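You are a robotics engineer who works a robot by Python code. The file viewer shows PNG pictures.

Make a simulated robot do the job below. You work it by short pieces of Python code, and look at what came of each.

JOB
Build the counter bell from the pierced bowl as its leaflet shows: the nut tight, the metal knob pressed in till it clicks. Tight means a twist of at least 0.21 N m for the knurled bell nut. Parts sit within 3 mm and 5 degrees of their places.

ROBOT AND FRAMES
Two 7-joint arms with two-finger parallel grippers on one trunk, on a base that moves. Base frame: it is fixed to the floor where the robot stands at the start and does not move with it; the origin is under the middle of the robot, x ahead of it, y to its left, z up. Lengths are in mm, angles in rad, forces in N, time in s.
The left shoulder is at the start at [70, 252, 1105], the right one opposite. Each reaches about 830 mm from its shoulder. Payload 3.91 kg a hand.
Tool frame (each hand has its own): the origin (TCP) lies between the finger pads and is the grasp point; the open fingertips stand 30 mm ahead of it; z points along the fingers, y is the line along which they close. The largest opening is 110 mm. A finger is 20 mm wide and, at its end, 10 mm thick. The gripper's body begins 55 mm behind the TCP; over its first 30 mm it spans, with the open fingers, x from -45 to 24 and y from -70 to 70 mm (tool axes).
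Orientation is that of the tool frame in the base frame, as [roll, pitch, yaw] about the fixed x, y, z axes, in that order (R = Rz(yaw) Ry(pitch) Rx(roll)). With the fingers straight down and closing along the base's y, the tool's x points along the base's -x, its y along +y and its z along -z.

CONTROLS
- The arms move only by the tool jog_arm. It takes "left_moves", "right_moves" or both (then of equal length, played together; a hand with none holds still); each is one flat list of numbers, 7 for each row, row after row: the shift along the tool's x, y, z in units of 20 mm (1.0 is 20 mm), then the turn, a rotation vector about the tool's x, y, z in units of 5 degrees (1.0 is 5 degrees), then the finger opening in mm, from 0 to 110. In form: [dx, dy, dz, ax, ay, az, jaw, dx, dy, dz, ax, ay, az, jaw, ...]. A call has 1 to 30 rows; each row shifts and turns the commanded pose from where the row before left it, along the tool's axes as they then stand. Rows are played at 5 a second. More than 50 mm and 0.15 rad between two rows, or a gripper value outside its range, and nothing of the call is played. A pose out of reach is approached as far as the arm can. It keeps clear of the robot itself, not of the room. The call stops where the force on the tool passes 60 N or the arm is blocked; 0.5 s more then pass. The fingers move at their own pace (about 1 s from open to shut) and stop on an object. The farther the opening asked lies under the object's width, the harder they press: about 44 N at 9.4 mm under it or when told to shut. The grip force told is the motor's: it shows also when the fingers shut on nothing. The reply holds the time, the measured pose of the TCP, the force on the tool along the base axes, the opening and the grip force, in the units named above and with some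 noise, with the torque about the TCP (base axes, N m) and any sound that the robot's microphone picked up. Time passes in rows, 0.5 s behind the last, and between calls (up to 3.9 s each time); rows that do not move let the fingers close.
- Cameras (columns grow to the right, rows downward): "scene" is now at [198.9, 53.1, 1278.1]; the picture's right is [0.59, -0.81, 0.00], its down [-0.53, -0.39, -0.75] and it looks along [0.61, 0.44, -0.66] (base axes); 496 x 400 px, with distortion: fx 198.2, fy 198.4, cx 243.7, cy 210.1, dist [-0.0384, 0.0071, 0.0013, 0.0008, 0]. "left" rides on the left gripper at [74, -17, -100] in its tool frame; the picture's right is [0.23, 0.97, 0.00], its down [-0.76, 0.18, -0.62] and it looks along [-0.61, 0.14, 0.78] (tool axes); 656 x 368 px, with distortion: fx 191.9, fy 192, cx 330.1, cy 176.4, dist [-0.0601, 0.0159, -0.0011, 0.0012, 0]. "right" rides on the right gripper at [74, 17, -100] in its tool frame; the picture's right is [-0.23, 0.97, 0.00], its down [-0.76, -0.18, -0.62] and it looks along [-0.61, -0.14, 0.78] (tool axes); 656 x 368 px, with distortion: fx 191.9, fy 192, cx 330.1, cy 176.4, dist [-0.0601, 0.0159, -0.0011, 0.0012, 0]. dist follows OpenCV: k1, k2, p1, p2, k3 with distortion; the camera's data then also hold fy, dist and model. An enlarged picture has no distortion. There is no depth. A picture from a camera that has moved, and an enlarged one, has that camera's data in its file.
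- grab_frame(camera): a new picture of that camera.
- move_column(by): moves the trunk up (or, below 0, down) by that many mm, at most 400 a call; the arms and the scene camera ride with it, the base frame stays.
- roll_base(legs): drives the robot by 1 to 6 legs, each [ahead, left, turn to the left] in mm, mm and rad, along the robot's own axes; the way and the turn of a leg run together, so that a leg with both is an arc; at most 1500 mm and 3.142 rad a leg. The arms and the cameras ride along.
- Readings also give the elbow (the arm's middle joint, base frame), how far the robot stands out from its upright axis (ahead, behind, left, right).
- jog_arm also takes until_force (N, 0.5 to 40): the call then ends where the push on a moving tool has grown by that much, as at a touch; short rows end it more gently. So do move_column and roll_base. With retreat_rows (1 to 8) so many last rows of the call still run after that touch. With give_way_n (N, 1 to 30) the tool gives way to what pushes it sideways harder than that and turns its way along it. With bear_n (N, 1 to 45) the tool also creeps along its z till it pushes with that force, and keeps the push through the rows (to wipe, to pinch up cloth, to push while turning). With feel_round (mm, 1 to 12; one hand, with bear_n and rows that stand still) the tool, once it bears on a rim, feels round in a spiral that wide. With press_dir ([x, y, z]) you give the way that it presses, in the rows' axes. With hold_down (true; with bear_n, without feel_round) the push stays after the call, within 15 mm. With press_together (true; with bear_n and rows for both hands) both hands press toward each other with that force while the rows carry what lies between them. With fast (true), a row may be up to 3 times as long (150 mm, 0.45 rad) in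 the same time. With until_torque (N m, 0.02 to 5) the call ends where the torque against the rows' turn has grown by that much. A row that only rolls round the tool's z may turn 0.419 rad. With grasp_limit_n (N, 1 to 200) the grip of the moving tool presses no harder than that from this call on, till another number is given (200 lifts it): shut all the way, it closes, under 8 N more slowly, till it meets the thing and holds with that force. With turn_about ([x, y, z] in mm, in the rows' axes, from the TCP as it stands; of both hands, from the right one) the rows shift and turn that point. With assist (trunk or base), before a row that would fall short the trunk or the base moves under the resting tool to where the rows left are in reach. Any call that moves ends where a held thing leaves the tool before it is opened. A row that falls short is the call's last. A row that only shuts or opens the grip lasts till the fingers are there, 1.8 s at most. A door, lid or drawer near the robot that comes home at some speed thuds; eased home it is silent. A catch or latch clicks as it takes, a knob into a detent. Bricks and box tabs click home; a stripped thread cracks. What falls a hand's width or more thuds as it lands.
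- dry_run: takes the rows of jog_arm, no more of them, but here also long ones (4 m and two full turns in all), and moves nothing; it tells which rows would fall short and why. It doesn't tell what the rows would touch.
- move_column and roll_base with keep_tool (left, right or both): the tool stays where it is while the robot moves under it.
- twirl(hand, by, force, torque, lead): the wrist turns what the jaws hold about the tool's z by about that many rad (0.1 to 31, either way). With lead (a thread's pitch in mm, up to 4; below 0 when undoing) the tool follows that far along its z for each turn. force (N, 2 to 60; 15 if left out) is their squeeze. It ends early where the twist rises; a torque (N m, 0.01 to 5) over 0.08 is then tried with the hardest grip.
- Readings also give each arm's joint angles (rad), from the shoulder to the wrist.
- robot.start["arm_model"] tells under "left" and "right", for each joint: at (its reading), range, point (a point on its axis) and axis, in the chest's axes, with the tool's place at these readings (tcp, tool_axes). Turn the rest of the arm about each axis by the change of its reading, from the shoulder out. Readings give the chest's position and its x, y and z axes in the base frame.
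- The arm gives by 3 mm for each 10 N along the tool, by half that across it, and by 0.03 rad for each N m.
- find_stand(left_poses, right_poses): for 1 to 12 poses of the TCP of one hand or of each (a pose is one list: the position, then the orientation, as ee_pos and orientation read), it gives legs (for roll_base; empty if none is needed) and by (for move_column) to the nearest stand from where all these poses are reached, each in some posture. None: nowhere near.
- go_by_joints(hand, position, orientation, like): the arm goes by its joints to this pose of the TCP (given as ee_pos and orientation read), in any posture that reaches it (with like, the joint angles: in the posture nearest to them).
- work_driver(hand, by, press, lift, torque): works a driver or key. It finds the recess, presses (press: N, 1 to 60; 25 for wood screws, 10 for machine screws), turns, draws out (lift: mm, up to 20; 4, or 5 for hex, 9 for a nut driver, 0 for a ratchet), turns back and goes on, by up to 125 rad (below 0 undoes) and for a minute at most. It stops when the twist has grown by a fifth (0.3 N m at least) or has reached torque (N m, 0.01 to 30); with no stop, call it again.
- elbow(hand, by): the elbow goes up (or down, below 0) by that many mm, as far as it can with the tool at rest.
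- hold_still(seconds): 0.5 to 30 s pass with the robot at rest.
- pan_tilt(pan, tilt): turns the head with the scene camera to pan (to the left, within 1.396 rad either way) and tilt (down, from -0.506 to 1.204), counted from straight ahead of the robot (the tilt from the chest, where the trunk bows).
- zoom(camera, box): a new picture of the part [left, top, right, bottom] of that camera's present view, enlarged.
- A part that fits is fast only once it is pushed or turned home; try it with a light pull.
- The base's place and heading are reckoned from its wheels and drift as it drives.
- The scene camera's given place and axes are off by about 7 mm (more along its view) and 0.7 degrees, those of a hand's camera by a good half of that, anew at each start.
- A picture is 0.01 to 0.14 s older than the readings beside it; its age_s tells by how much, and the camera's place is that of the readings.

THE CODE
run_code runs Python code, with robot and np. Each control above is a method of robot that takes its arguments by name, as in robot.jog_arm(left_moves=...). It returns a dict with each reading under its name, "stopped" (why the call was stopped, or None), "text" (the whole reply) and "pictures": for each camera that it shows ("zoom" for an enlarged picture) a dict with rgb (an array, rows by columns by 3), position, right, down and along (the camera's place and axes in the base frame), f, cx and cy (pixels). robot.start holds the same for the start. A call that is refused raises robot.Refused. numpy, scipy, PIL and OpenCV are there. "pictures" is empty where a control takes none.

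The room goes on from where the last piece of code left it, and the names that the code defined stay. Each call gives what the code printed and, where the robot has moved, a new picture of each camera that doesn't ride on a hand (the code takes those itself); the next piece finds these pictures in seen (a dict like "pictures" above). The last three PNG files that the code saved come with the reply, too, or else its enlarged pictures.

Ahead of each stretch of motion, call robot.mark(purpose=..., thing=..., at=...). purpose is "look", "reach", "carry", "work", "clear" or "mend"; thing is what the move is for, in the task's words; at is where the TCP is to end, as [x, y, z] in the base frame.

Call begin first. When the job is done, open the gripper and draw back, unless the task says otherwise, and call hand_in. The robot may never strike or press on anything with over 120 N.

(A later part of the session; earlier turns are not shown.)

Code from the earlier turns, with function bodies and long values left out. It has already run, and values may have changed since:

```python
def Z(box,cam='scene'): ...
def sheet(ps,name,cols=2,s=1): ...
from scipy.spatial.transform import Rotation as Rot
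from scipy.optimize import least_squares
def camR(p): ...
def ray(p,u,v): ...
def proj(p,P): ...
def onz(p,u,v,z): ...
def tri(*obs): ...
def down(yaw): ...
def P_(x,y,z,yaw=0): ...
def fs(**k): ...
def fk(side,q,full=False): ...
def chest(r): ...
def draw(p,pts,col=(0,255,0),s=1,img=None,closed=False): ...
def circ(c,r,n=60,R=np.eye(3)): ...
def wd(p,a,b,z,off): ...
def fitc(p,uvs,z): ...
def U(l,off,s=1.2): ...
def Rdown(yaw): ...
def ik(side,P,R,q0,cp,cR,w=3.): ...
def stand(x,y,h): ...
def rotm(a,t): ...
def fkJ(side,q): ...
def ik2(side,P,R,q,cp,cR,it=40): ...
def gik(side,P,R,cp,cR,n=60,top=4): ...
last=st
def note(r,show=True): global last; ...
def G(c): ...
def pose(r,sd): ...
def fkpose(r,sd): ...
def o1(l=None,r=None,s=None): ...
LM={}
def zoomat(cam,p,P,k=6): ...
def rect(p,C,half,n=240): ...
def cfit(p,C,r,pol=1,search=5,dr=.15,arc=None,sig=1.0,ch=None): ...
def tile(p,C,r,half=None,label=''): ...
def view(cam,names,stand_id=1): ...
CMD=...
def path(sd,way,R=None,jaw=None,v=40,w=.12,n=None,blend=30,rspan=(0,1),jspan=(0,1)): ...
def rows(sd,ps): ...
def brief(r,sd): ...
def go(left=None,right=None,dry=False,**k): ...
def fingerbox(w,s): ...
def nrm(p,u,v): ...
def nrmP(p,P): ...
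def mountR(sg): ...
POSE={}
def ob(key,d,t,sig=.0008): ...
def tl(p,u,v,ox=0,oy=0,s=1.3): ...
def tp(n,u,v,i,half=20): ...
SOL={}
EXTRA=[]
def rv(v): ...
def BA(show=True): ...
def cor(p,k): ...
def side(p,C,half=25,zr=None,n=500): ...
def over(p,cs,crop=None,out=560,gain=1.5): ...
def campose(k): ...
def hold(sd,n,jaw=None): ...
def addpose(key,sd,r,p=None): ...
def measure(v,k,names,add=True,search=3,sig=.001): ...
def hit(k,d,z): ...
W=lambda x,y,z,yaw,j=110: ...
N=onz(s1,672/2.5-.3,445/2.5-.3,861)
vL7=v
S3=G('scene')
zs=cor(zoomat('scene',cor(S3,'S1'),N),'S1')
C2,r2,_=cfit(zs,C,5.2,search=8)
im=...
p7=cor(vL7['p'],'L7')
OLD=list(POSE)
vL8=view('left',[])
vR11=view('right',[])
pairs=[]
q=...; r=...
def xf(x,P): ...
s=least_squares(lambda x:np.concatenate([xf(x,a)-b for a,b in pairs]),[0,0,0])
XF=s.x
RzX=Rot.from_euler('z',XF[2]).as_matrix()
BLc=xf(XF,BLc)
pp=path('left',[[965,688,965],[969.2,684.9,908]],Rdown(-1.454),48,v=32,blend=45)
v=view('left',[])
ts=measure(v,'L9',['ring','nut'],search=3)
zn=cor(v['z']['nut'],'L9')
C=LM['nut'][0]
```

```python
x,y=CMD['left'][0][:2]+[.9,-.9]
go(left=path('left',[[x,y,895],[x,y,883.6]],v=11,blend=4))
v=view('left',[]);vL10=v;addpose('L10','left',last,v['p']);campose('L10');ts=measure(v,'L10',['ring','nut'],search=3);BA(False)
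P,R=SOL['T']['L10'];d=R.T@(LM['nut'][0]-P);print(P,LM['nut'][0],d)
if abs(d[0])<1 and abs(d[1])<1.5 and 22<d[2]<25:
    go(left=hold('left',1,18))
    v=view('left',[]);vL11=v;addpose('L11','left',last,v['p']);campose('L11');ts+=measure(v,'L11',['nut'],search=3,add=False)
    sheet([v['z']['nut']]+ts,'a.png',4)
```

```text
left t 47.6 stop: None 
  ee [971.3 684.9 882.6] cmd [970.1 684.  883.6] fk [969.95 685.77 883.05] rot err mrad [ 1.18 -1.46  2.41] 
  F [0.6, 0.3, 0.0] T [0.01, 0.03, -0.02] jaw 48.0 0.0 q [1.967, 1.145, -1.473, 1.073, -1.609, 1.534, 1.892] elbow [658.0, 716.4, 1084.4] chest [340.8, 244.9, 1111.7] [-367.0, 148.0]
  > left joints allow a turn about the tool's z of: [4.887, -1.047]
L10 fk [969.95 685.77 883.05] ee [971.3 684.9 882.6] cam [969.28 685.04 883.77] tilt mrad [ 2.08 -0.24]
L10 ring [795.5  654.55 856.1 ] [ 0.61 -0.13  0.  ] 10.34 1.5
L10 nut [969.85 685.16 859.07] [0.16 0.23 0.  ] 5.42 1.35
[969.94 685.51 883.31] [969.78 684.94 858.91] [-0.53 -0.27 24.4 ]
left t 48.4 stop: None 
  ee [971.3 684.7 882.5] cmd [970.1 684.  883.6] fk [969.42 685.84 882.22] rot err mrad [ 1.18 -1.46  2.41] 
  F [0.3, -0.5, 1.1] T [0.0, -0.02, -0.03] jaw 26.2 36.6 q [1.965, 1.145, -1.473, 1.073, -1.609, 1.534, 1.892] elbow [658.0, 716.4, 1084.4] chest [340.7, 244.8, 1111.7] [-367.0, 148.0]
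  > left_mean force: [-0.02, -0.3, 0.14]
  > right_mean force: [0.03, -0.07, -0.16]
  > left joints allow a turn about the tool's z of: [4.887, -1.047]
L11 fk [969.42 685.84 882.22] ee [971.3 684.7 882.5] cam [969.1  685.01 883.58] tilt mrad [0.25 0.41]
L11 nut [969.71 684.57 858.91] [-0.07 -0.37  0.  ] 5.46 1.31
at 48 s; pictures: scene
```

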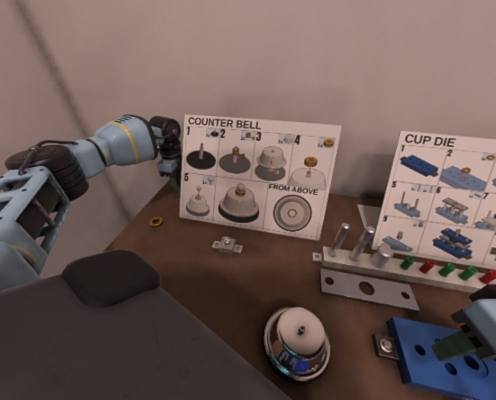

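```python
px,py=LM['post'][0][:2]
pp=path('left',[[969,686,960],[785,668,995],[700,380,1000],[px,py,1000]],Rdown(-2.42),v=40,blend=60,rspan=(.3,.9))
go(left=pp+[W(px,py,944,-2.42,18)],dry=True);print(len(pp))
c_,R_=chest(last);q=np.array(last['left_joint angles'])
for p,R,j in pp[::2]:
    q,e,el=ik2('left',p,R,q,c_,R_);print(p,q,round(e,1),el)
```

```text
every row is in reach
24
[970.05 684.09 887.16] [ 1.97  1.14 -1.47  1.07 -1.61  1.55  1.89] 0.0 [ 663.27  717.3  1086.14]
[969.64 684.84 915.62] [ 2.03  1.15 -1.46  1.08 -1.62  1.61  1.89] 0.0 [ 662.93  718.08 1095.35]
[942.08 683.25 961.06] [ 2.1   1.23 -1.44  1.24 -1.61  1.71  1.97] 0.1 [ 641.29  738.02 1108.22]
[866.44 675.97 979.51] [ 2.12  1.45 -1.41  1.62 -1.56  1.77  2.13] 0.3 [ 581.32  778.33 1109.12]
[793.93 653.62 992.69] [ 2.15  1.61 -1.38  1.93 -1.48  1.81  2.23] 0.1 [ 532.1   799.36 1108.52]
[760.25 584.15 996.46] [ 2.16  1.56 -1.37  2.14 -1.41  1.81  2.33] 0.2 [ 547.05  793.9  1110.41]
[738.01 508.78 997.76] [ 2.17  1.41 -1.36  2.27 -1.36  1.79  2.44] 0.2 [ 593.29  771.5  1115.35]
[715.74 433.43 999.07] [ 2.18  1.19 -1.35  2.34 -1.33  1.76  2.56] 0.2 [ 651.82  727.94 1122.85]
[689.64 359.33 999.9 ] [ 2.19  0.93 -1.36  2.35 -1.31  1.74  2.65] 0.1 [ 706.23  662.03 1131.92]
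[ 657.77  287.66 1000.  ] [ 2.21  0.66 -1.37  2.31 -1.32  1.71  2.71] 0.2 [ 743.08  580.32 1141.01]
[ 634.08  235.87 1000.  ] [ 2.22  0.46 -1.39  2.24 -1.33  1.68  2.79] 0.1 [ 755.08  516.79 1148.37]
[ 622.23  209.98 1000.  ] [ 2.23  0.37 -1.4   2.19 -1.33  1.67  2.84] 0.0 [ 756.31  485.36 1152.01]
at 48 s; pictures: scene
```

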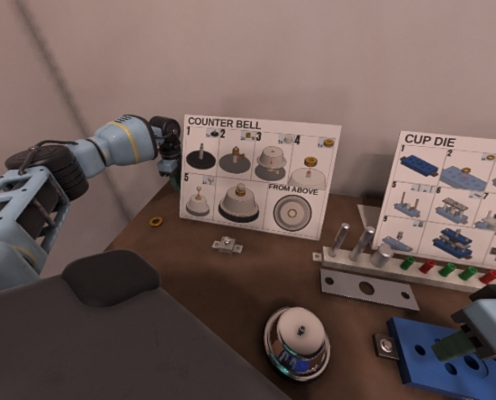

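```python
robot.mark(purpose='carry',thing='knurled bell nut',at=[float(px),float(py),959])
go(left=pp)
v=view('left',[]);vL12=v;addpose('L12','left',last,v['p']);campose('L12');ts=measure(v,'L12',['pl1','pl2','pl3','post'],search=3)
vR12=view('right',[]);addpose('R12','right',last,vR12['p']);campose('R12');ts+=measure(vR12,'R12',['post'],search=4)
BA(False)
P,R=SOL['T']['L12'];z=cor(zoomat('left',cor(v['p'],'L12'),P-[0,0,35]),'L12');C,r,q=cfit(z,P-[0,0,24.0],5.44,search=2);ts.append(tile(z,C,r))
print('tool',P,'nut',C,r,R.T@(C-P),'post',LM['post'][0])
sheet([v['p'],z],'a.png',2,1.3);sheet(ts,'b.png',6)
```

```text
left t 53.7 stop: None 
  ee [620.3 206.1 999.5] cmd [ 620.75  206.74 1000.  ] fk [622.13 206.39 999.95] rot err mrad [ 3.18 -1.2  -2.59] 
  F [0.0, -0.1, 0.1] T [0.04, 0.01, -0.02] jaw 26.2 36.5 q [2.229, 0.358, -1.405, 2.183, -1.337, 1.67, 2.841] elbow [754.1, 479.3, 1155.2] chest [341.7, 244.3, 1112.7] [-367.0, 148.0]
  > left joints allow a turn about the tool's z of: [5.76, -0.175]
L12 fk [622.13 206.39 999.95] ee [620.3 206.1 999.5] cam [621.32 206.48 998.52] tilt mrad [-0.31  1.5 ]
L12 pl1 [767.29 152.17 861.15] [ 1.2  -0.77  0.  ] 9.91 2.0
L12 pl2 [776.63  72.38 861.03] [ 1.08 -0.81  0.  ] 16.5 1.85
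L12 pl3 [786.1   -7.51 860.9 ] [ 1.07 -0.89  0.  ] 8.35 1.93
L12 post [622.06 206.17 926.87] [ 1.31 -0.58  0.  ] 2.64 1.79
R12 fk [664.08 -19.06 958.31] ee [662.3 -19.9 958.3] cam [663.96 -19.87 958.6 ] tilt mrad [-1.82  3.22]
R12 post [621.98 206.98 926.87] [1.23 0.24 0.  ] 2.37 2.2
tool [620.71 206.81 999.59] nut [619.34 206.32 975.59] 5.44976397424932 [-1.37 -0.49 24.  ] post [620.99 206.62 926.79]
at 54 s; pictures: scene, a.png, b.png
```

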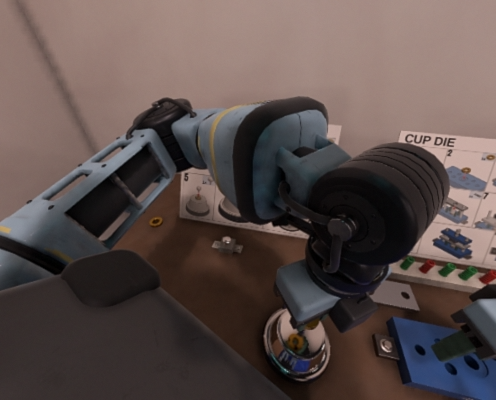

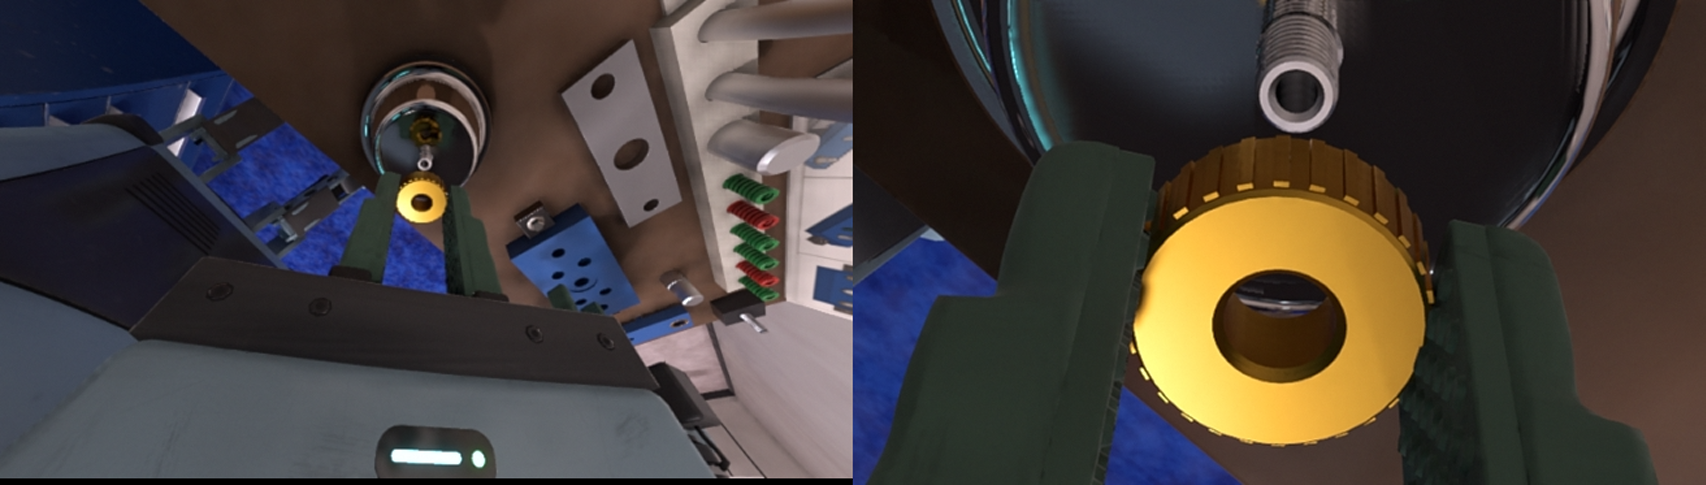

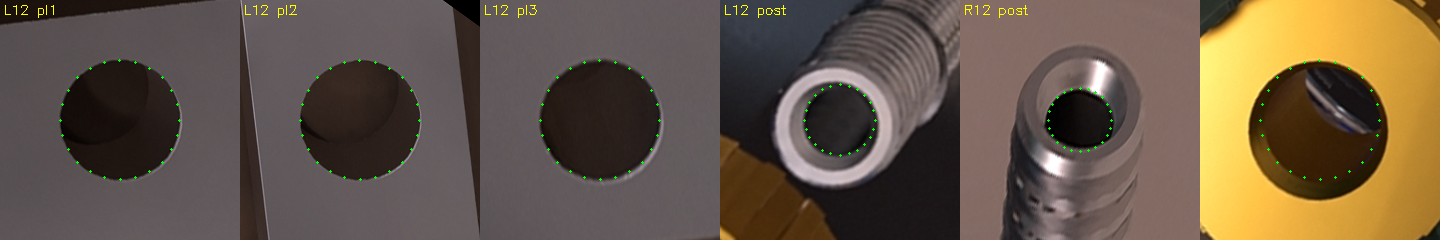

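```python
C,r,q=cfit(z,P-[0,0,23.4],6.3,search=2);NT=R.T@(C-P);print('nut',C,r,NT)
C2,r2,q=cfit(z,P-[0,0,23.4],13.7,pol=-1,search=2);print(C2,r2,R.T@(C2-P))
d=LM['post'][0]-C;print(d)
x,y=CMD['left'][0][:2]+.8*d[:2]
go(left=path('left',[[x,y,985],[x,y,964.5]],v=14,blend=4))
v=view('left',[]);vL13=v;addpose('L13','left',last,v['p']);campose('L13');ts=measure(v,'L13',['pl1','pl2','pl3'],search=3)
vR13=view('right',[]);addpose('R13','right',last,vR13['p']);campose('R13');BA(False)
P,R=SOL['T']['L13'];print('tool',P,'nut',P+R@NT,'post',LM['post'][0])
zL=cor(zoomat('left',cor(v['p'],'L13'),P-[0,0,35]),'L13');zR=cor(zoomat('right',cor(vR13['p'],'R13'),LM['post'][0]),'R12')
p_=LM['post'][0];n_=P+R@NT
cs=[(*n_,6.3),(p_[0],p_[1],914,5.4),(*p_,2.5)]
sheet([over(zL,cs,crop=130,out=700),over(zR,cs,crop=150,out=700)],'a.png',2)
```

```text
nut [619.43 205.63 976.19] 6.298730189749266 [-1.76  0.09 23.4 ]
[619.42 205.64 976.19] 13.664436217485722 [-1.76  0.08 23.4 ]
[  1.56   0.99 -49.4 ]
left t 54.8 stop: None 
  ee [621.1 207.9 963.6] cmd [622.   207.54 964.5 ] fk [622.02 208.24 964.38] rot err mrad [ 1.86  0.3  -2.59] 
  F [0.2, -0.2, -1.0] T [-0.02, 0.02, 0.02] jaw 26.2 36.7 q [2.169, 0.367, -1.468, 2.215, -1.429, 1.632, 2.85] elbow [758.2, 483.0, 1127.8] chest [341.8, 244.2, 1112.7] [-367.0, 148.0]
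  > left joints allow a turn about the tool's z of: [5.76, -0.175]
L13 fk [622.02 208.24 964.38] ee [621.1 207.9 963.6] cam [620.89 208.65 964.79] tilt mrad [-0.8  2.4]
L13 pl1 [767.43 152.03 861.12] [ 1.18 -0.84  0.  ] 9.93 2.02
L13 pl2 [776.91  72.17 861.01] [ 1.22 -0.97  0.  ] 16.52 1.83
L13 pl3 [786.38  -7.71 860.88] [ 1.2  -1.05  0.  ] 8.34 1.92
R13 fk [664.18 -19.16 958.28] ee [662.3 -20.  958.3] cam [663.96 -20.06 958.5 ] tilt mrad [-1.83  3.28]
tool [621.02 208.56 963.93] nut [619.72 207.4  940.53] post [621.06 206.55 926.75]
at 55 s; pictures: scene, a.png
```

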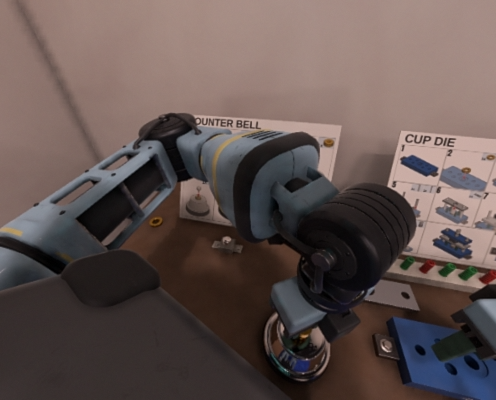

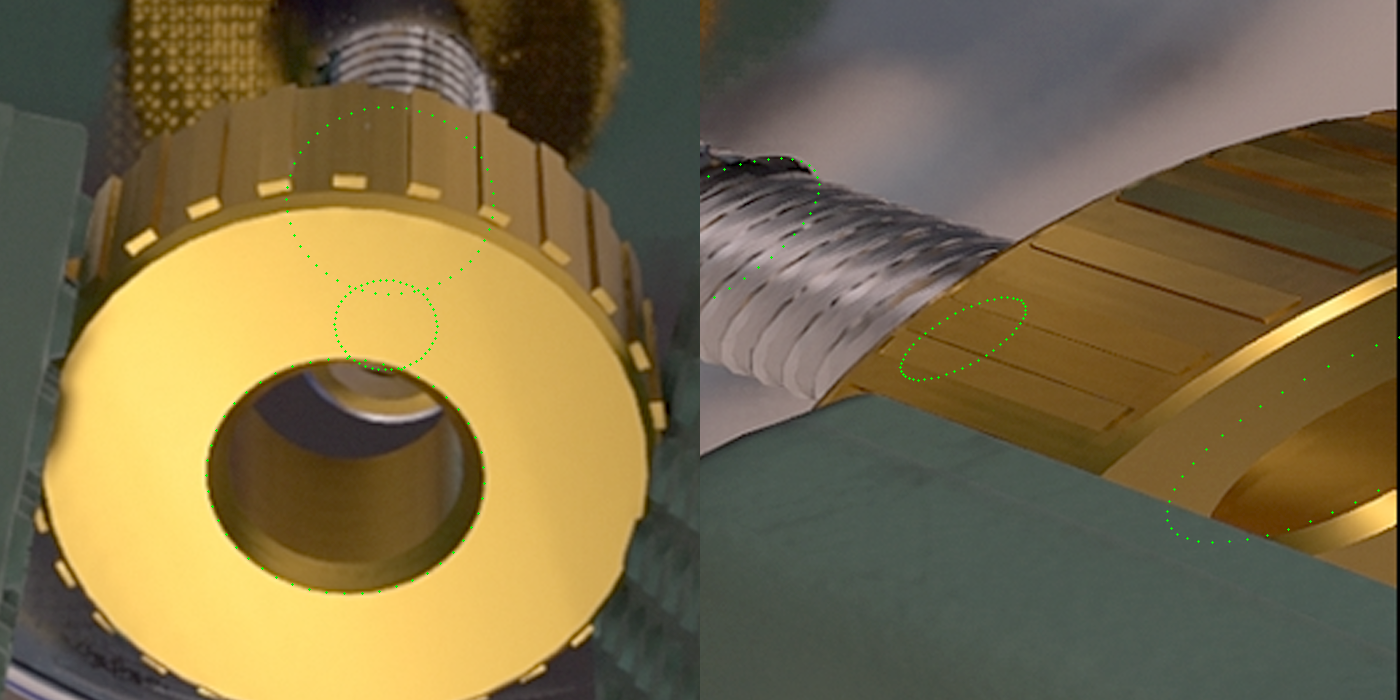

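```python
C1,r1,_=cfit(zL,n_,6.3,search=1)
C2,r2,q2=cfit(zR,n_+[0,0,1.2],6.2,search=2.5,dr=.02,arc=np.radians(np.linspace(-160,-30,40)));print(C2,r2,q2)
C3,r3,q3=cfit(zR,n_+[0,0,1.2],13.5,pol=1,search=2.5,dr=.01,arc=np.radians(np.linspace(-150,-75,40)));print(C3,r3,q3)
H,e=tri((zL,*proj(zL,C1)[0]),(zR,*proj(zR,C2)[0]));print(H,e,R.T@(H-P))
C4,r4,_=cfit(zL,[p_[0],p_[1],p_[2]],4.9,pol=-1,search=1.5,dr=.02,arc=-2.42+.23+np.linspace(-1.1,.6,40));print('post',C4,r4)
sheet([tile(zR,C2,r2,18),tile(zR,C3,r3,18),tile(zL,C4,r4)],'a.png',3,2)
```

```text
[620.5  208.43 941.73] 6.091500656215507 0.5095349261455184
[619.4  208.94 941.73] 13.489678749109157 0.7597733998061911
[620.37 208.09 941.92] [0.1, 0.1] [-0.81 -0.01 22.  ]
post [620.82 205.83 926.75] 4.801995175891436
at 55 s; pictures: a.png
```

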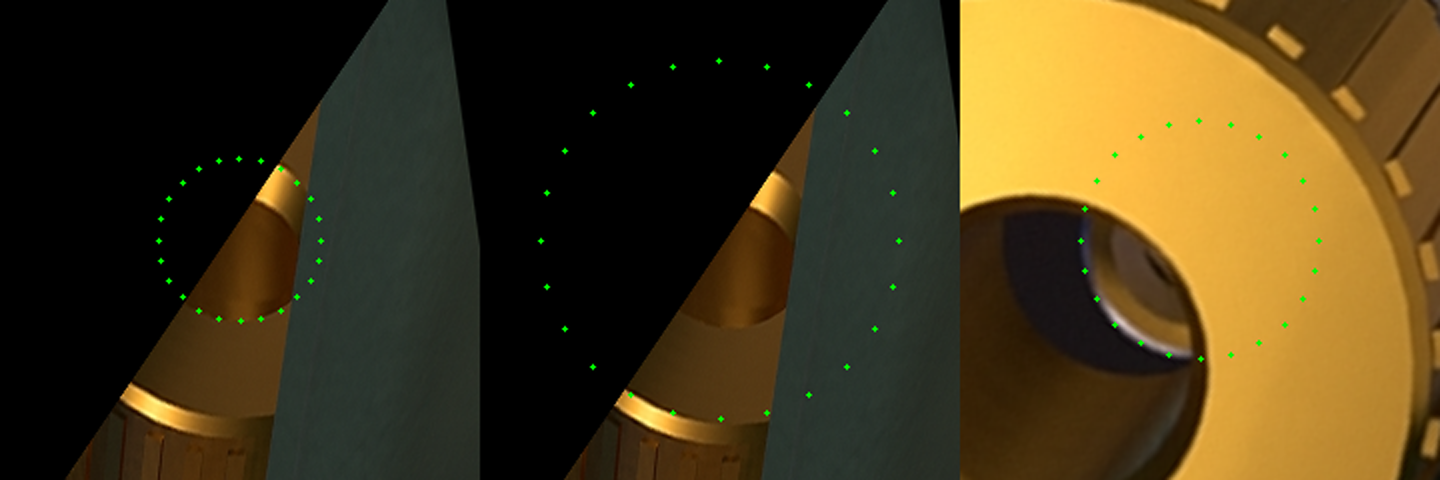

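```python
NT=np.array([-.85,0,22.05])
x,y=CMD['left'][0][:2]+[.65,-1.5]
r=go(left=[W(x,y,z_,-2.42,18) for z_ in(963.5,962,960,958,956,954)],until_force=4)
v=view('left',[]);vL14=v;addpose('L14','left',last,v['p']);campose('L14');ts=measure(v,'L14',['pl1','pl2','pl3'],search=3);BA(False)
P,R=SOL['T']['L14'];print('tool',P,'nut',P+R@NT,'post',LM['post'][0])
zL=cor(zoomat('left',cor(v['p'],'L14'),P-[0,0,30]),'L14');zR=cor(zoomat('right',cor(vR13['p'],'R13'),LM['post'][0]),'R12')
p_=LM['post'][0];n_=P+R@NT
cs=[(*n_,6.25),(p_[0],p_[1],914,5.4),(*p_,2.5)]
sheet([over(zL,cs,crop=130,out=700),over(zR,cs,crop=150,out=700)],'a.png',2)
```

```text
left t 56.3 stop: None 
  ee [621.4 207.  952.3] cmd [622.65 206.04 954.  ] fk [622.53 206.99 954.38] rot err mrad [ 3.18 -1.2  -2.59] 
  F [-0.6, 0.3, -1.5] T [-0.03, 0.01, -0.01] jaw 26.2 36.4 q [2.15, 0.365, -1.485, 2.215, -1.457, 1.623, 2.848] elbow [758.7, 481.9, 1126.5] chest [341.8, 244.2, 1112.7] [-367.0, 148.0]
  > left joints allow a turn about the tool's z of: [5.76, -0.175]
L14 fk [622.53 206.99 954.38] ee [621.4 207.  952.3] cam [621.82 207.09 952.74] tilt mrad [-1.74  2.17]
L14 pl1 [766.2  152.62 861.14] [-0.13 -0.17  0.  ] 9.89 2.02
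L14 pl2 [775.59  73.06 861.  ] [-0.21 -0.01  0.  ] 16.45 1.84
L14 pl3 [784.92  -6.63 860.85] [-0.38  0.12  0.  ] 8.32 1.94
tool [622.25 207.11 953.68] nut [621.57 206.6  931.63] post [621.04 206.54 926.77]
at 56 s; pictures: scene, a.png
```

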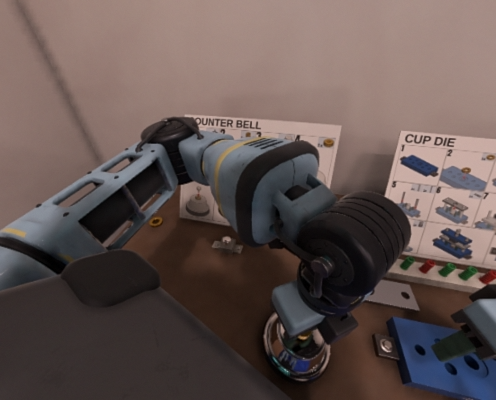

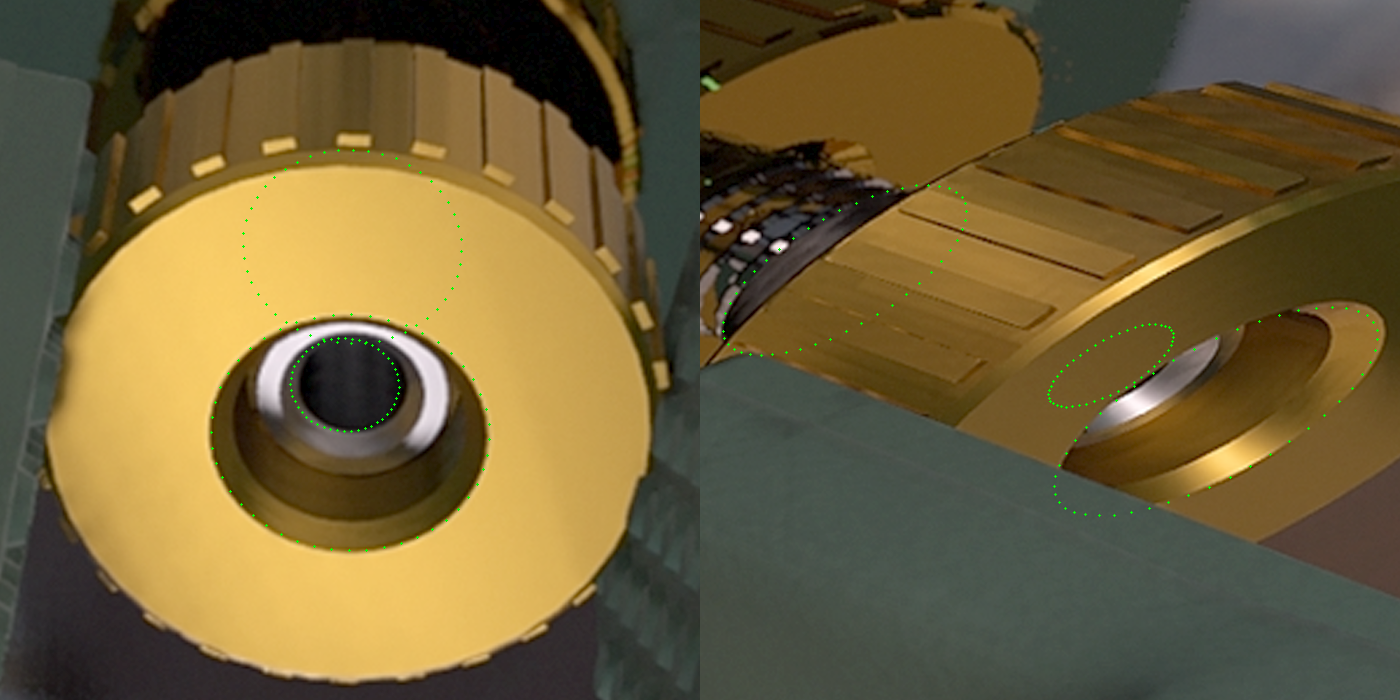

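```python
x,y=CMD['left'][0][:2]+[-.2,0]
r=go(left=[W(x,y,z_,-2.42,18) for z_ in(952.5,951,949.5,948,946.5,945)],until_force=4)
def shot(k,add=True):
    v=view('left',[]);addpose(k,'left',last,v['p']);campose(k)
    P,R=POSE[k];zL=cor(zoomat('left',cor(v['p'],k),P-[0,0,30],5),k);zR=cor(zoomat('right',cor(vR13['p'],'R13'),LM['post'][0]-[0,0,8],5),'R12');return v,zL,zR
v,zL,zR=shot('L15');measure(v,'L15',['pl1','pl2','pl3'],search=3);BA(False);print(SOL['T']['L15'][0])
sheet([zL,zR],'a.png',2,1.3)
```

```text
left t 57.4 stop: stopped in row 3 (left hand): the force on the tool changed by as much as was asked; the commanded pose now lies on the row's line, as far along as the tool got 
  ee [621.4 207.  952.3] cmd [622.45 206.04 945.  ] fk [622.75 206.76 954.41] rot err mrad [ 3.18 -1.2  -2.59] 
  F [-0.3, -0.6, 0.5] T [0.05, 0.04, 0.0] jaw 26.2 36.5 q [2.15, 0.365, -1.485, 2.215, -1.459, 1.623, 2.848] elbow [758.7, 481.9, 1126.5] chest [341.7, 244.2, 1112.7] [-366.0, 148.0]
  > left joints allow a turn about the tool's z of: [5.76, -0.175]
  > stopped in row 3 (left hand): the force on the tool changed by as much as was asked; the commanded pose now lies on the row's line, as far along as the tool got
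L15 fk [622.75 206.76 954.41] ee [621.4 207.  952.3] cam [621.9  206.97 952.74] tilt mrad [0.02 1.02]
L15 pl1 [767.21 151.62 861.16] [ 0.89 -1.17  0.  ] 9.94 2.03
L15 pl2 [776.74  71.52 861.  ] [ 0.94 -1.53  0.  ] 16.55 1.84
L15 pl3 [786.2   -8.66 860.85] [ 0.92 -1.9   0.  ] 8.36 1.94
[621.99 207.31 953.1 ]
at 57 s; pictures: scene, a.png
```

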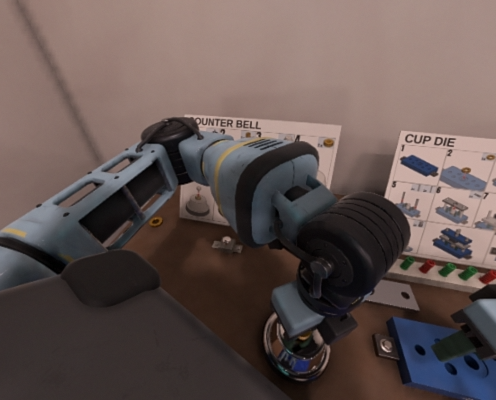

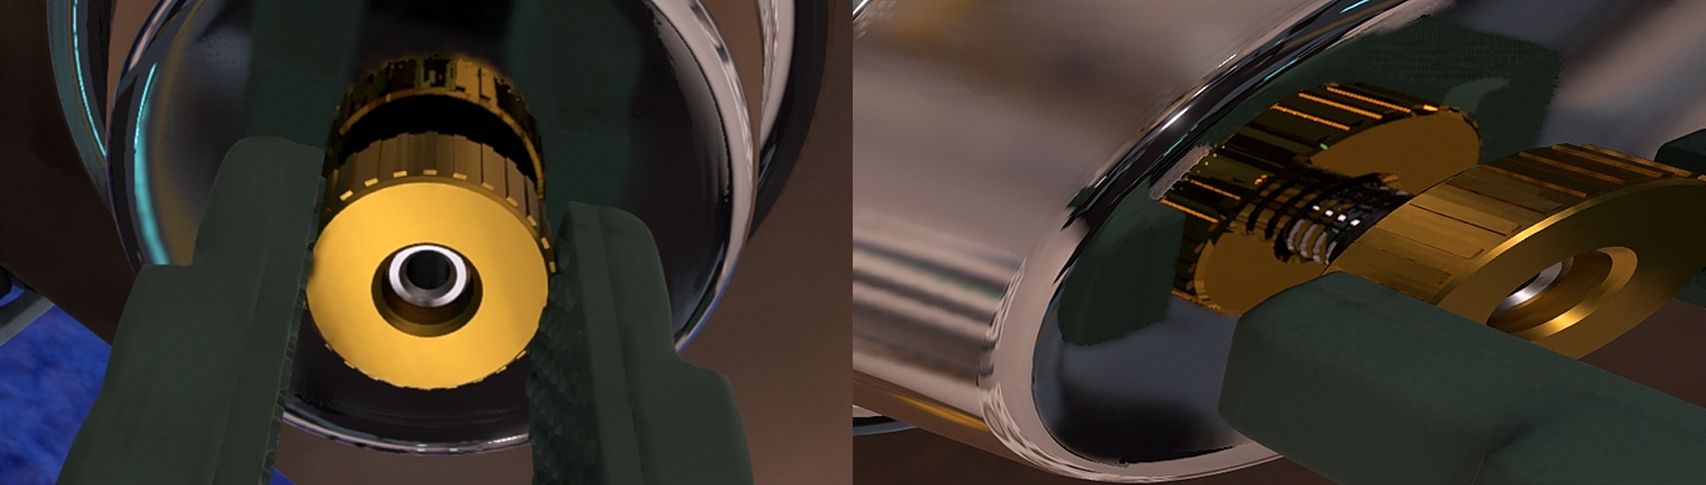

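```python
CMD['left'][0][2]=953.3
robot.mark(purpose='work',thing='knurled bell nut',at=[621.5,206.5,946])
n=14;a=np.degrees(5.46/n)/5
mv=[0,0,0,0,0,float(a),18]*n
print(robot.dry_run(left_moves=mv)['text'])
r=note(robot.jog_arm(left_moves=mv,bear_n=4,turn_about=[-.85,0,0],until_torque=0.2),False)
P,R,_=CMD['left'];R2=R@rv(np.array([0,0,5.46]));CMD['left']=[P+R@[-.85,0,0]-R2@[-.85,0,0],R2,18];brief(r,'left')
v,zL,zR=shot('L16')
sheet([zL,zR,v['p']],'a.png',2,1.3)
```

```text
every row is in reach
left t 61.5 stop: None 
  ee [620.6 206.7 953.2] cmd [621.84 206.32 953.3 ] fk [622.59 206.96 952.78] rot err mrad [-2.95  1.68 -3.78] 
  F [0.7, -0.1, 2.4] T [0.05, 0.07, 0.03] jaw 26.2 36.1 q [1.965, 0.34, -1.323, 2.218, -1.539, 1.801, -2.599] elbow [760.1, 474.5, 1067.7] chest [341.7, 244.2, 1112.7] [-366.0, 148.0]
  > left joints allow a turn about the tool's z of: [0.349, -5.585]
L16 fk [622.59 206.96 952.78] ee [620.6 206.7 953.2] cam [621.38 207.59 951.62] tilt mrad [-2.51 -3.43]
at 62 s; pictures: scene, a.png
```

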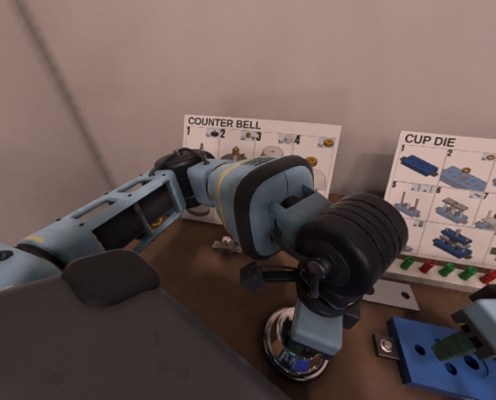

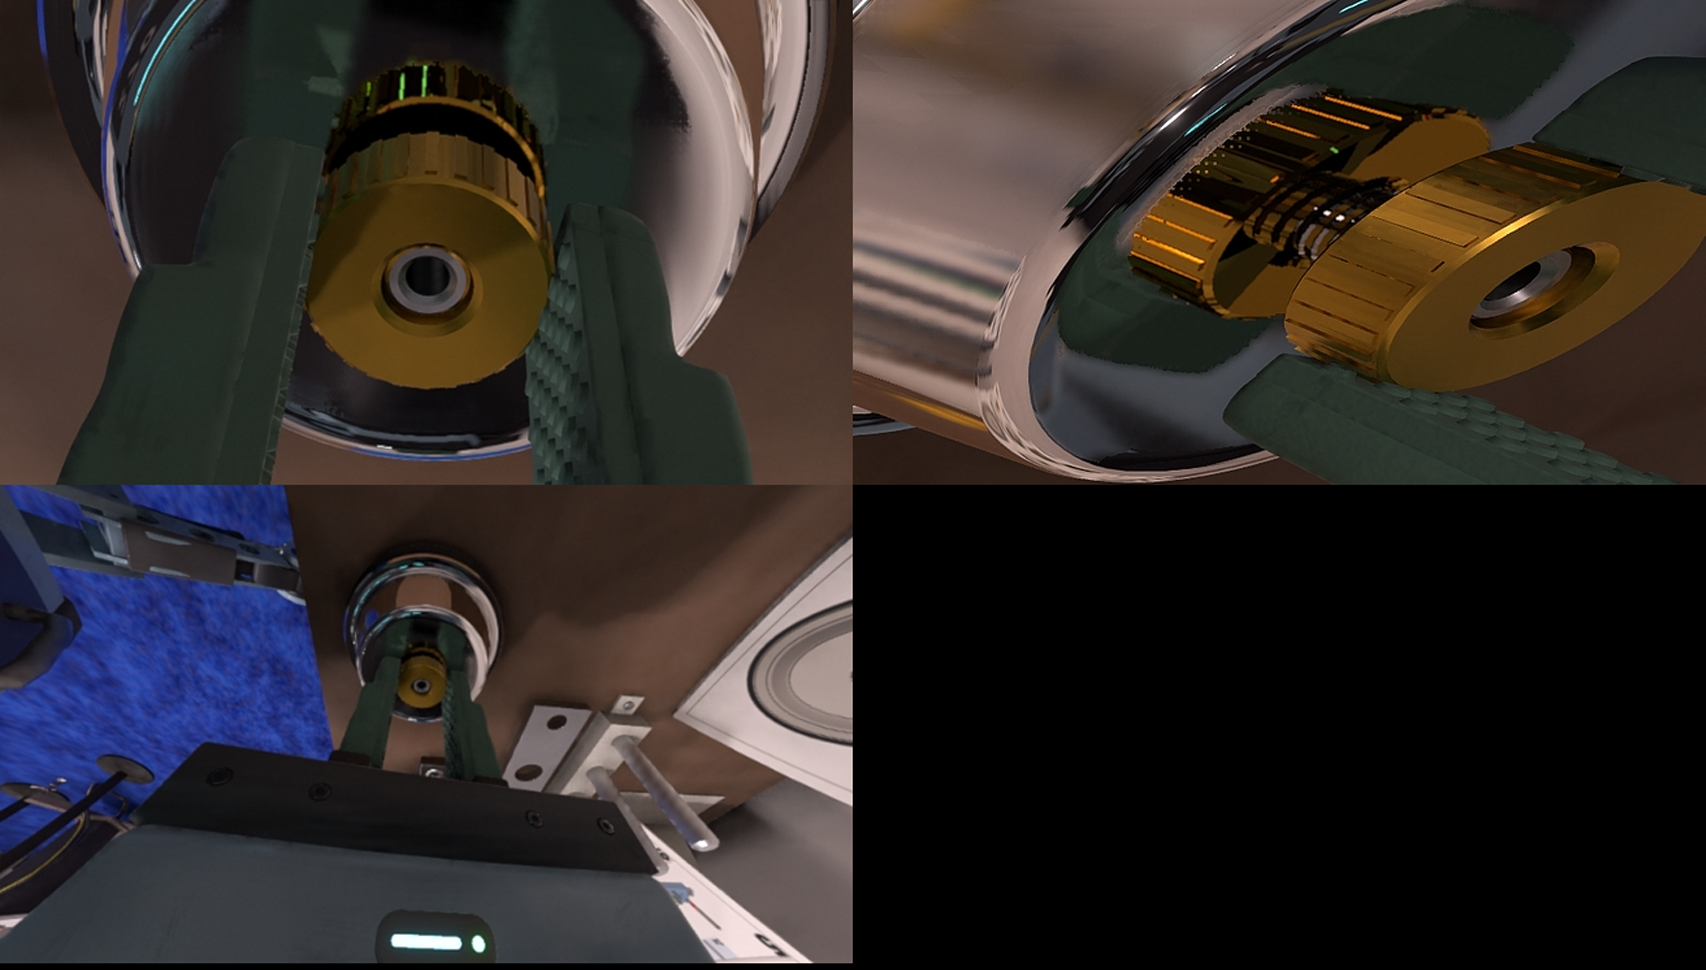

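```python
def nutz(zR,z0):
    p_=LM['post'][0];C,r,q=cfit(zR,[p_[0],p_[1],z0],6.2,pol=0,search=3,dr=.03)
    o=zR['position'];t=np.linalg.norm(p_[:2]-o[:2])/np.linalg.norm(C[:2]-o[:2]);X=o+(C-o)*t;print('nut top',X,round(r,2),round(q,2));return X
nutz(zR,930)
P,R,_=CMD['left'];ctr=P+R@[-.85,0,0];sh=R.T@(ctr+[0,0,.6]-P)/20
n=13;a=-np.degrees(5.3/n)/5
mv=[0,0,0,0,0,0,37]+[float(sh[0]),float(sh[1]),float(sh[2]),0,0,-1.5,37]+[0,0,0,0,0,float(a),37]*n
r=note(robot.jog_arm(left_moves=mv),False);CMD['left']=[ctr+[0,0,-1.3],R@rv(np.array([0,0,-5.3-np.radians(7.5)])),37];brief(r,'left')
v,zL,zR=shot('L17');measure(v,'L17',['pl1','pl2','pl3','post'],search=3);BA(False);print(SOL['T']['L17'][0],LM['post'][0]);nutz(zR,930)
sheet([zL,zR],'a.png',2,1.3)
```

```text
nut top [621.07 206.48 929.93] 6.18 1.12
left t 65.4 stop: None 
  ee [620.5 205.4 949.9] cmd [621.81 205.47 952.  ] fk [619.24 205.24 950.55] rot err mrad [-1.73  1.16  0.51] 
  F [0.5, 0.6, 0.0] T [-0.02, -0.01, 0.01] jaw 37.4 0.1 q [2.169, 0.365, -1.515, 2.217, -1.457, 1.59, 2.822] elbow [757.5, 481.8, 1128.6] chest [339.3, 243.4, 1112.4] [-366.0, 148.0]
  > left joints allow a turn about the tool's z of: [5.76, -0.175]
L17 fk [619.24 205.24 950.55] ee [620.5 205.4 949.9] cam [619.37 206.01 951.59] tilt mrad [-2.54 -1.29]
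L17 pl1 [765.22 151.79 861.24] [-1.11 -0.93  0.  ] 9.92 2.06
L17 pl2 [774.88  72.08 861.09] [-0.93 -0.93  0.  ] 16.49 1.87
L17 pl3 [784.48  -7.73 860.94] [-0.81 -0.94  0.  ] 8.34 1.93
L17 post [619.97 205.69 926.78] [-1.09 -0.79  0.  ] 2.64 1.93
[620.37 206.02 950.49] [620.97 206.45 926.92]
nut top [621.05 206.44 930.  ] 6.23 1.28
at 65 s; pictures: scene, a.png
```

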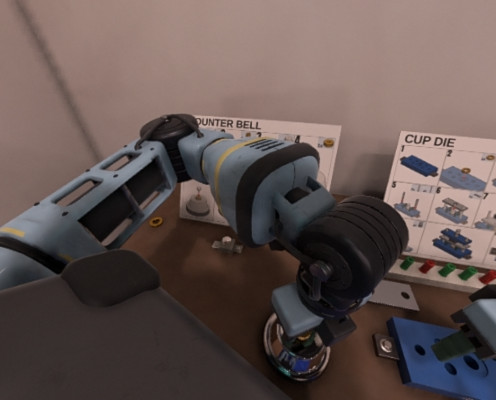

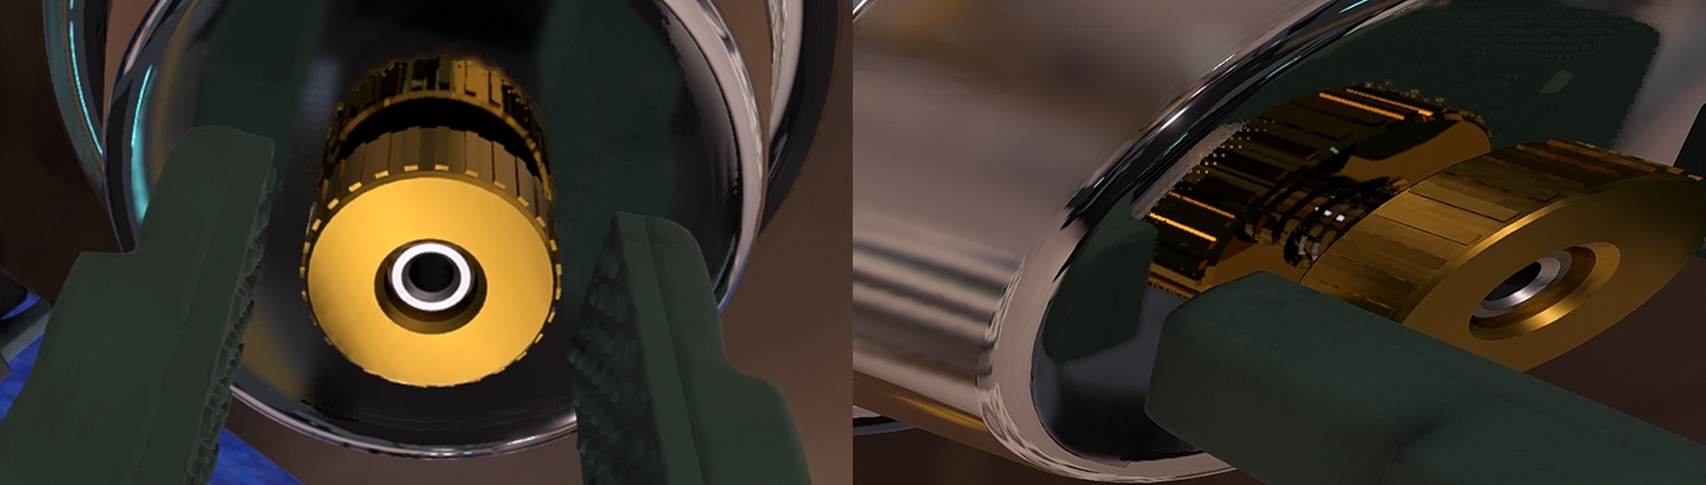

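```python
P,R,j=CMD['left']
go(left=[(P+[.55,.4,2.5],R,37)])
r=note(robot.twirl(hand='left',by=29.0,force=15,torque=0.08,lead=1.5),False);brief(r,'left')
v,zL,zR=shot('L18');nutz(zR,924.5)
sheet([zL,zR],'a.png',2,1.3)
```

```text
left t 65.9 stop: None 
  ee [621.3 206.  954. ] cmd [622.36 205.87 954.5 ] fk [620.42 205.7  953.71] rot err mrad [-1.73  1.16  0.51] 
  F [0.6, 0.5, 0.8] T [0.01, 0.0, -0.03] jaw 37.4 0.1 q [2.175, 0.368, -1.51, 2.215, -1.449, 1.593, 2.817] elbow [756.9, 483.7, 1133.0] chest [339.3, 243.4, 1112.4] [-366.0, 148.0]
  > left joints allow a turn about the tool's z of: [5.76, -0.175]
left t 114.6 stop: the twist at the wrist rose to the torque asked for 
  ee [620.  206.7 950. ] cmd [622.36 205.87 954.5 ] fk [618.74 205.62 949.89] rot err mrad [    6.25     4.47 -3049.48] 
  F [0.5, 0.5, 1.2] T [-0.01, 0.02, -0.02] jaw 42.7 0.1 q [1.909, 0.319, -1.281, 2.22, -1.569, 1.862, -0.206] elbow [757.7, 468.4, 1053.9] chest [339.4, 243.3, 1111.9] [-366.0, 148.0]
  > left_mean force: [0.06, -0.3, -0.2]
  > right_mean force: [-0.09, -0.08, 0.09]
  > fingers rolled: 19.6
  > strokes: 8
  > stopped: the twist at the wrist rose to the torque asked for
L18 fk [618.74 205.62 949.89] ee [620.  206.7 950. ] cam [619.35 207.18 951.48] tilt mrad [3.32 2.29]
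nut top [620.43 206.52 925.1 ] 6.02 1.21
at 115 s; pictures: scene, a.png
```

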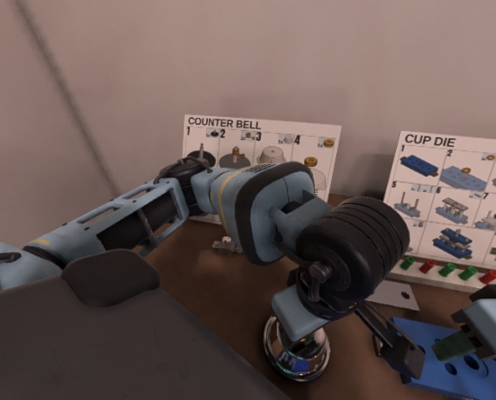

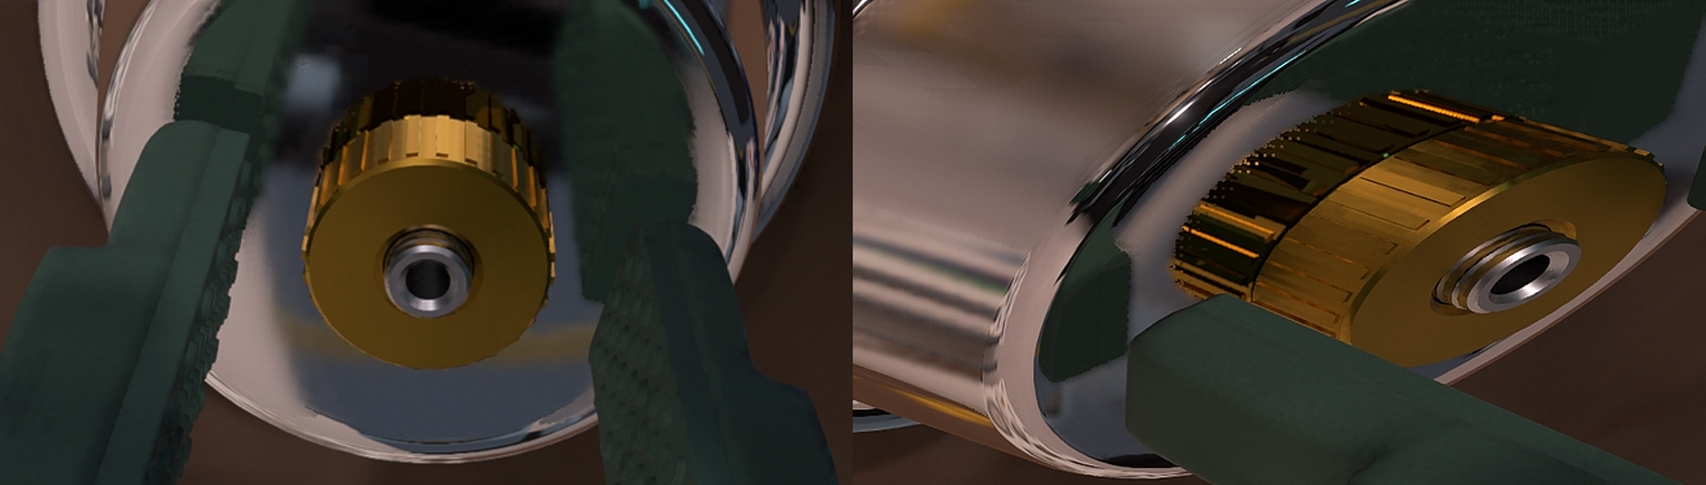

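```python
P,R=pose(last,'left');yw=np.arctan2(-R[1,0],-R[0,0]);print(yw)
CMD['left']=[np.array([620.2,206.5,950.3]),Rdown(yw),42.]
P,R,_=CMD['left']
go(left=[(P-[0,0,1.8],R,42),(P-[0,0,1.8],R,42),(P-[0,0,1.8],R,0)],grasp_limit_n=200)
v,zL0,zR0=shot('L19');q7=last['left_joint angles'][6]
mv=[0,0,0,0,0,0,0]*2+[0,0,0,0,0,float(np.degrees(.025)/5),0]*28
r=note(robot.jog_arm(left_moves=mv,bear_n=10,until_torque=0.28),False);brief(r,'left');print('turned',q7-last['left_joint angles'][6])
v,zL,zR=shot('L20');nutz(zR,924.8)
sheet([zL0,zR0,zL,zR],'a.png',2,1.3)
```

```text
0.7845926535897929
left t 115.7 stop: None 
  ee [620.4 205.7 949.1] cmd [620.2 206.5 948.5] fk [619.33 205.66 948.8 ] rot err mrad [ 3.11 -3.96 -0.  ] 
  F [0.1, -0.6, -0.1] T [-0.01, -0.05, -0.02] jaw 26.1 43.2 q [1.932, 0.328, -1.306, 2.22, -1.562, 1.833, -0.208] elbow [759.0, 470.6, 1059.4] chest [339.4, 243.3, 1112.1] [-366.0, 148.0]
  > left_mean force: [0.17, 0.31, 0.25]
  > right_mean force: [0.18, -0.24, -0.15]
  > left joints allow a turn about the tool's z of: [2.793, -3.142]
L19 fk [619.33 205.66 948.8 ] ee [620.4 205.7 949.1] cam [620.39 206.73 949.43] tilt mrad [3.34 1.47]
left t 119.4 stop: stopped in row 8 (left hand): the torque grew by the amount asked; the commanded pose is now the measured one 
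  ee [620.3 205.8 949.1] cmd [620.2 206.5 948.5] fk [618.79 205.98 948.3 ] rot err mrad [  -2.31   -7.36 -127.01] 
  F [0.1, 0.1, 0.8] T [-0.04, -0.07, -0.17] jaw 26.0 43.8 q [1.93, 0.328, -1.306, 2.224, -1.566, 1.834, -0.333] elbow [755.8, 469.4, 1059.6] chest [339.4, 243.3, 1112.1] [-367.0, 148.0]
  > left joints allow a turn about the tool's z of: [2.618, -3.316]
  > stopped in row 8 (left hand): the torque grew by the amount asked; the commanded pose is now the measured one
turned 0.12500000000000003
L20 fk [618.79 205.98 948.3 ] ee [620.3 205.8 949.1] cam [621.51 207.18 949.7 ] tilt mrad [6.   0.18]
nut top [619.56 206.62 925.43] 6.01 1.07
at 119 s; pictures: scene, a.png
```

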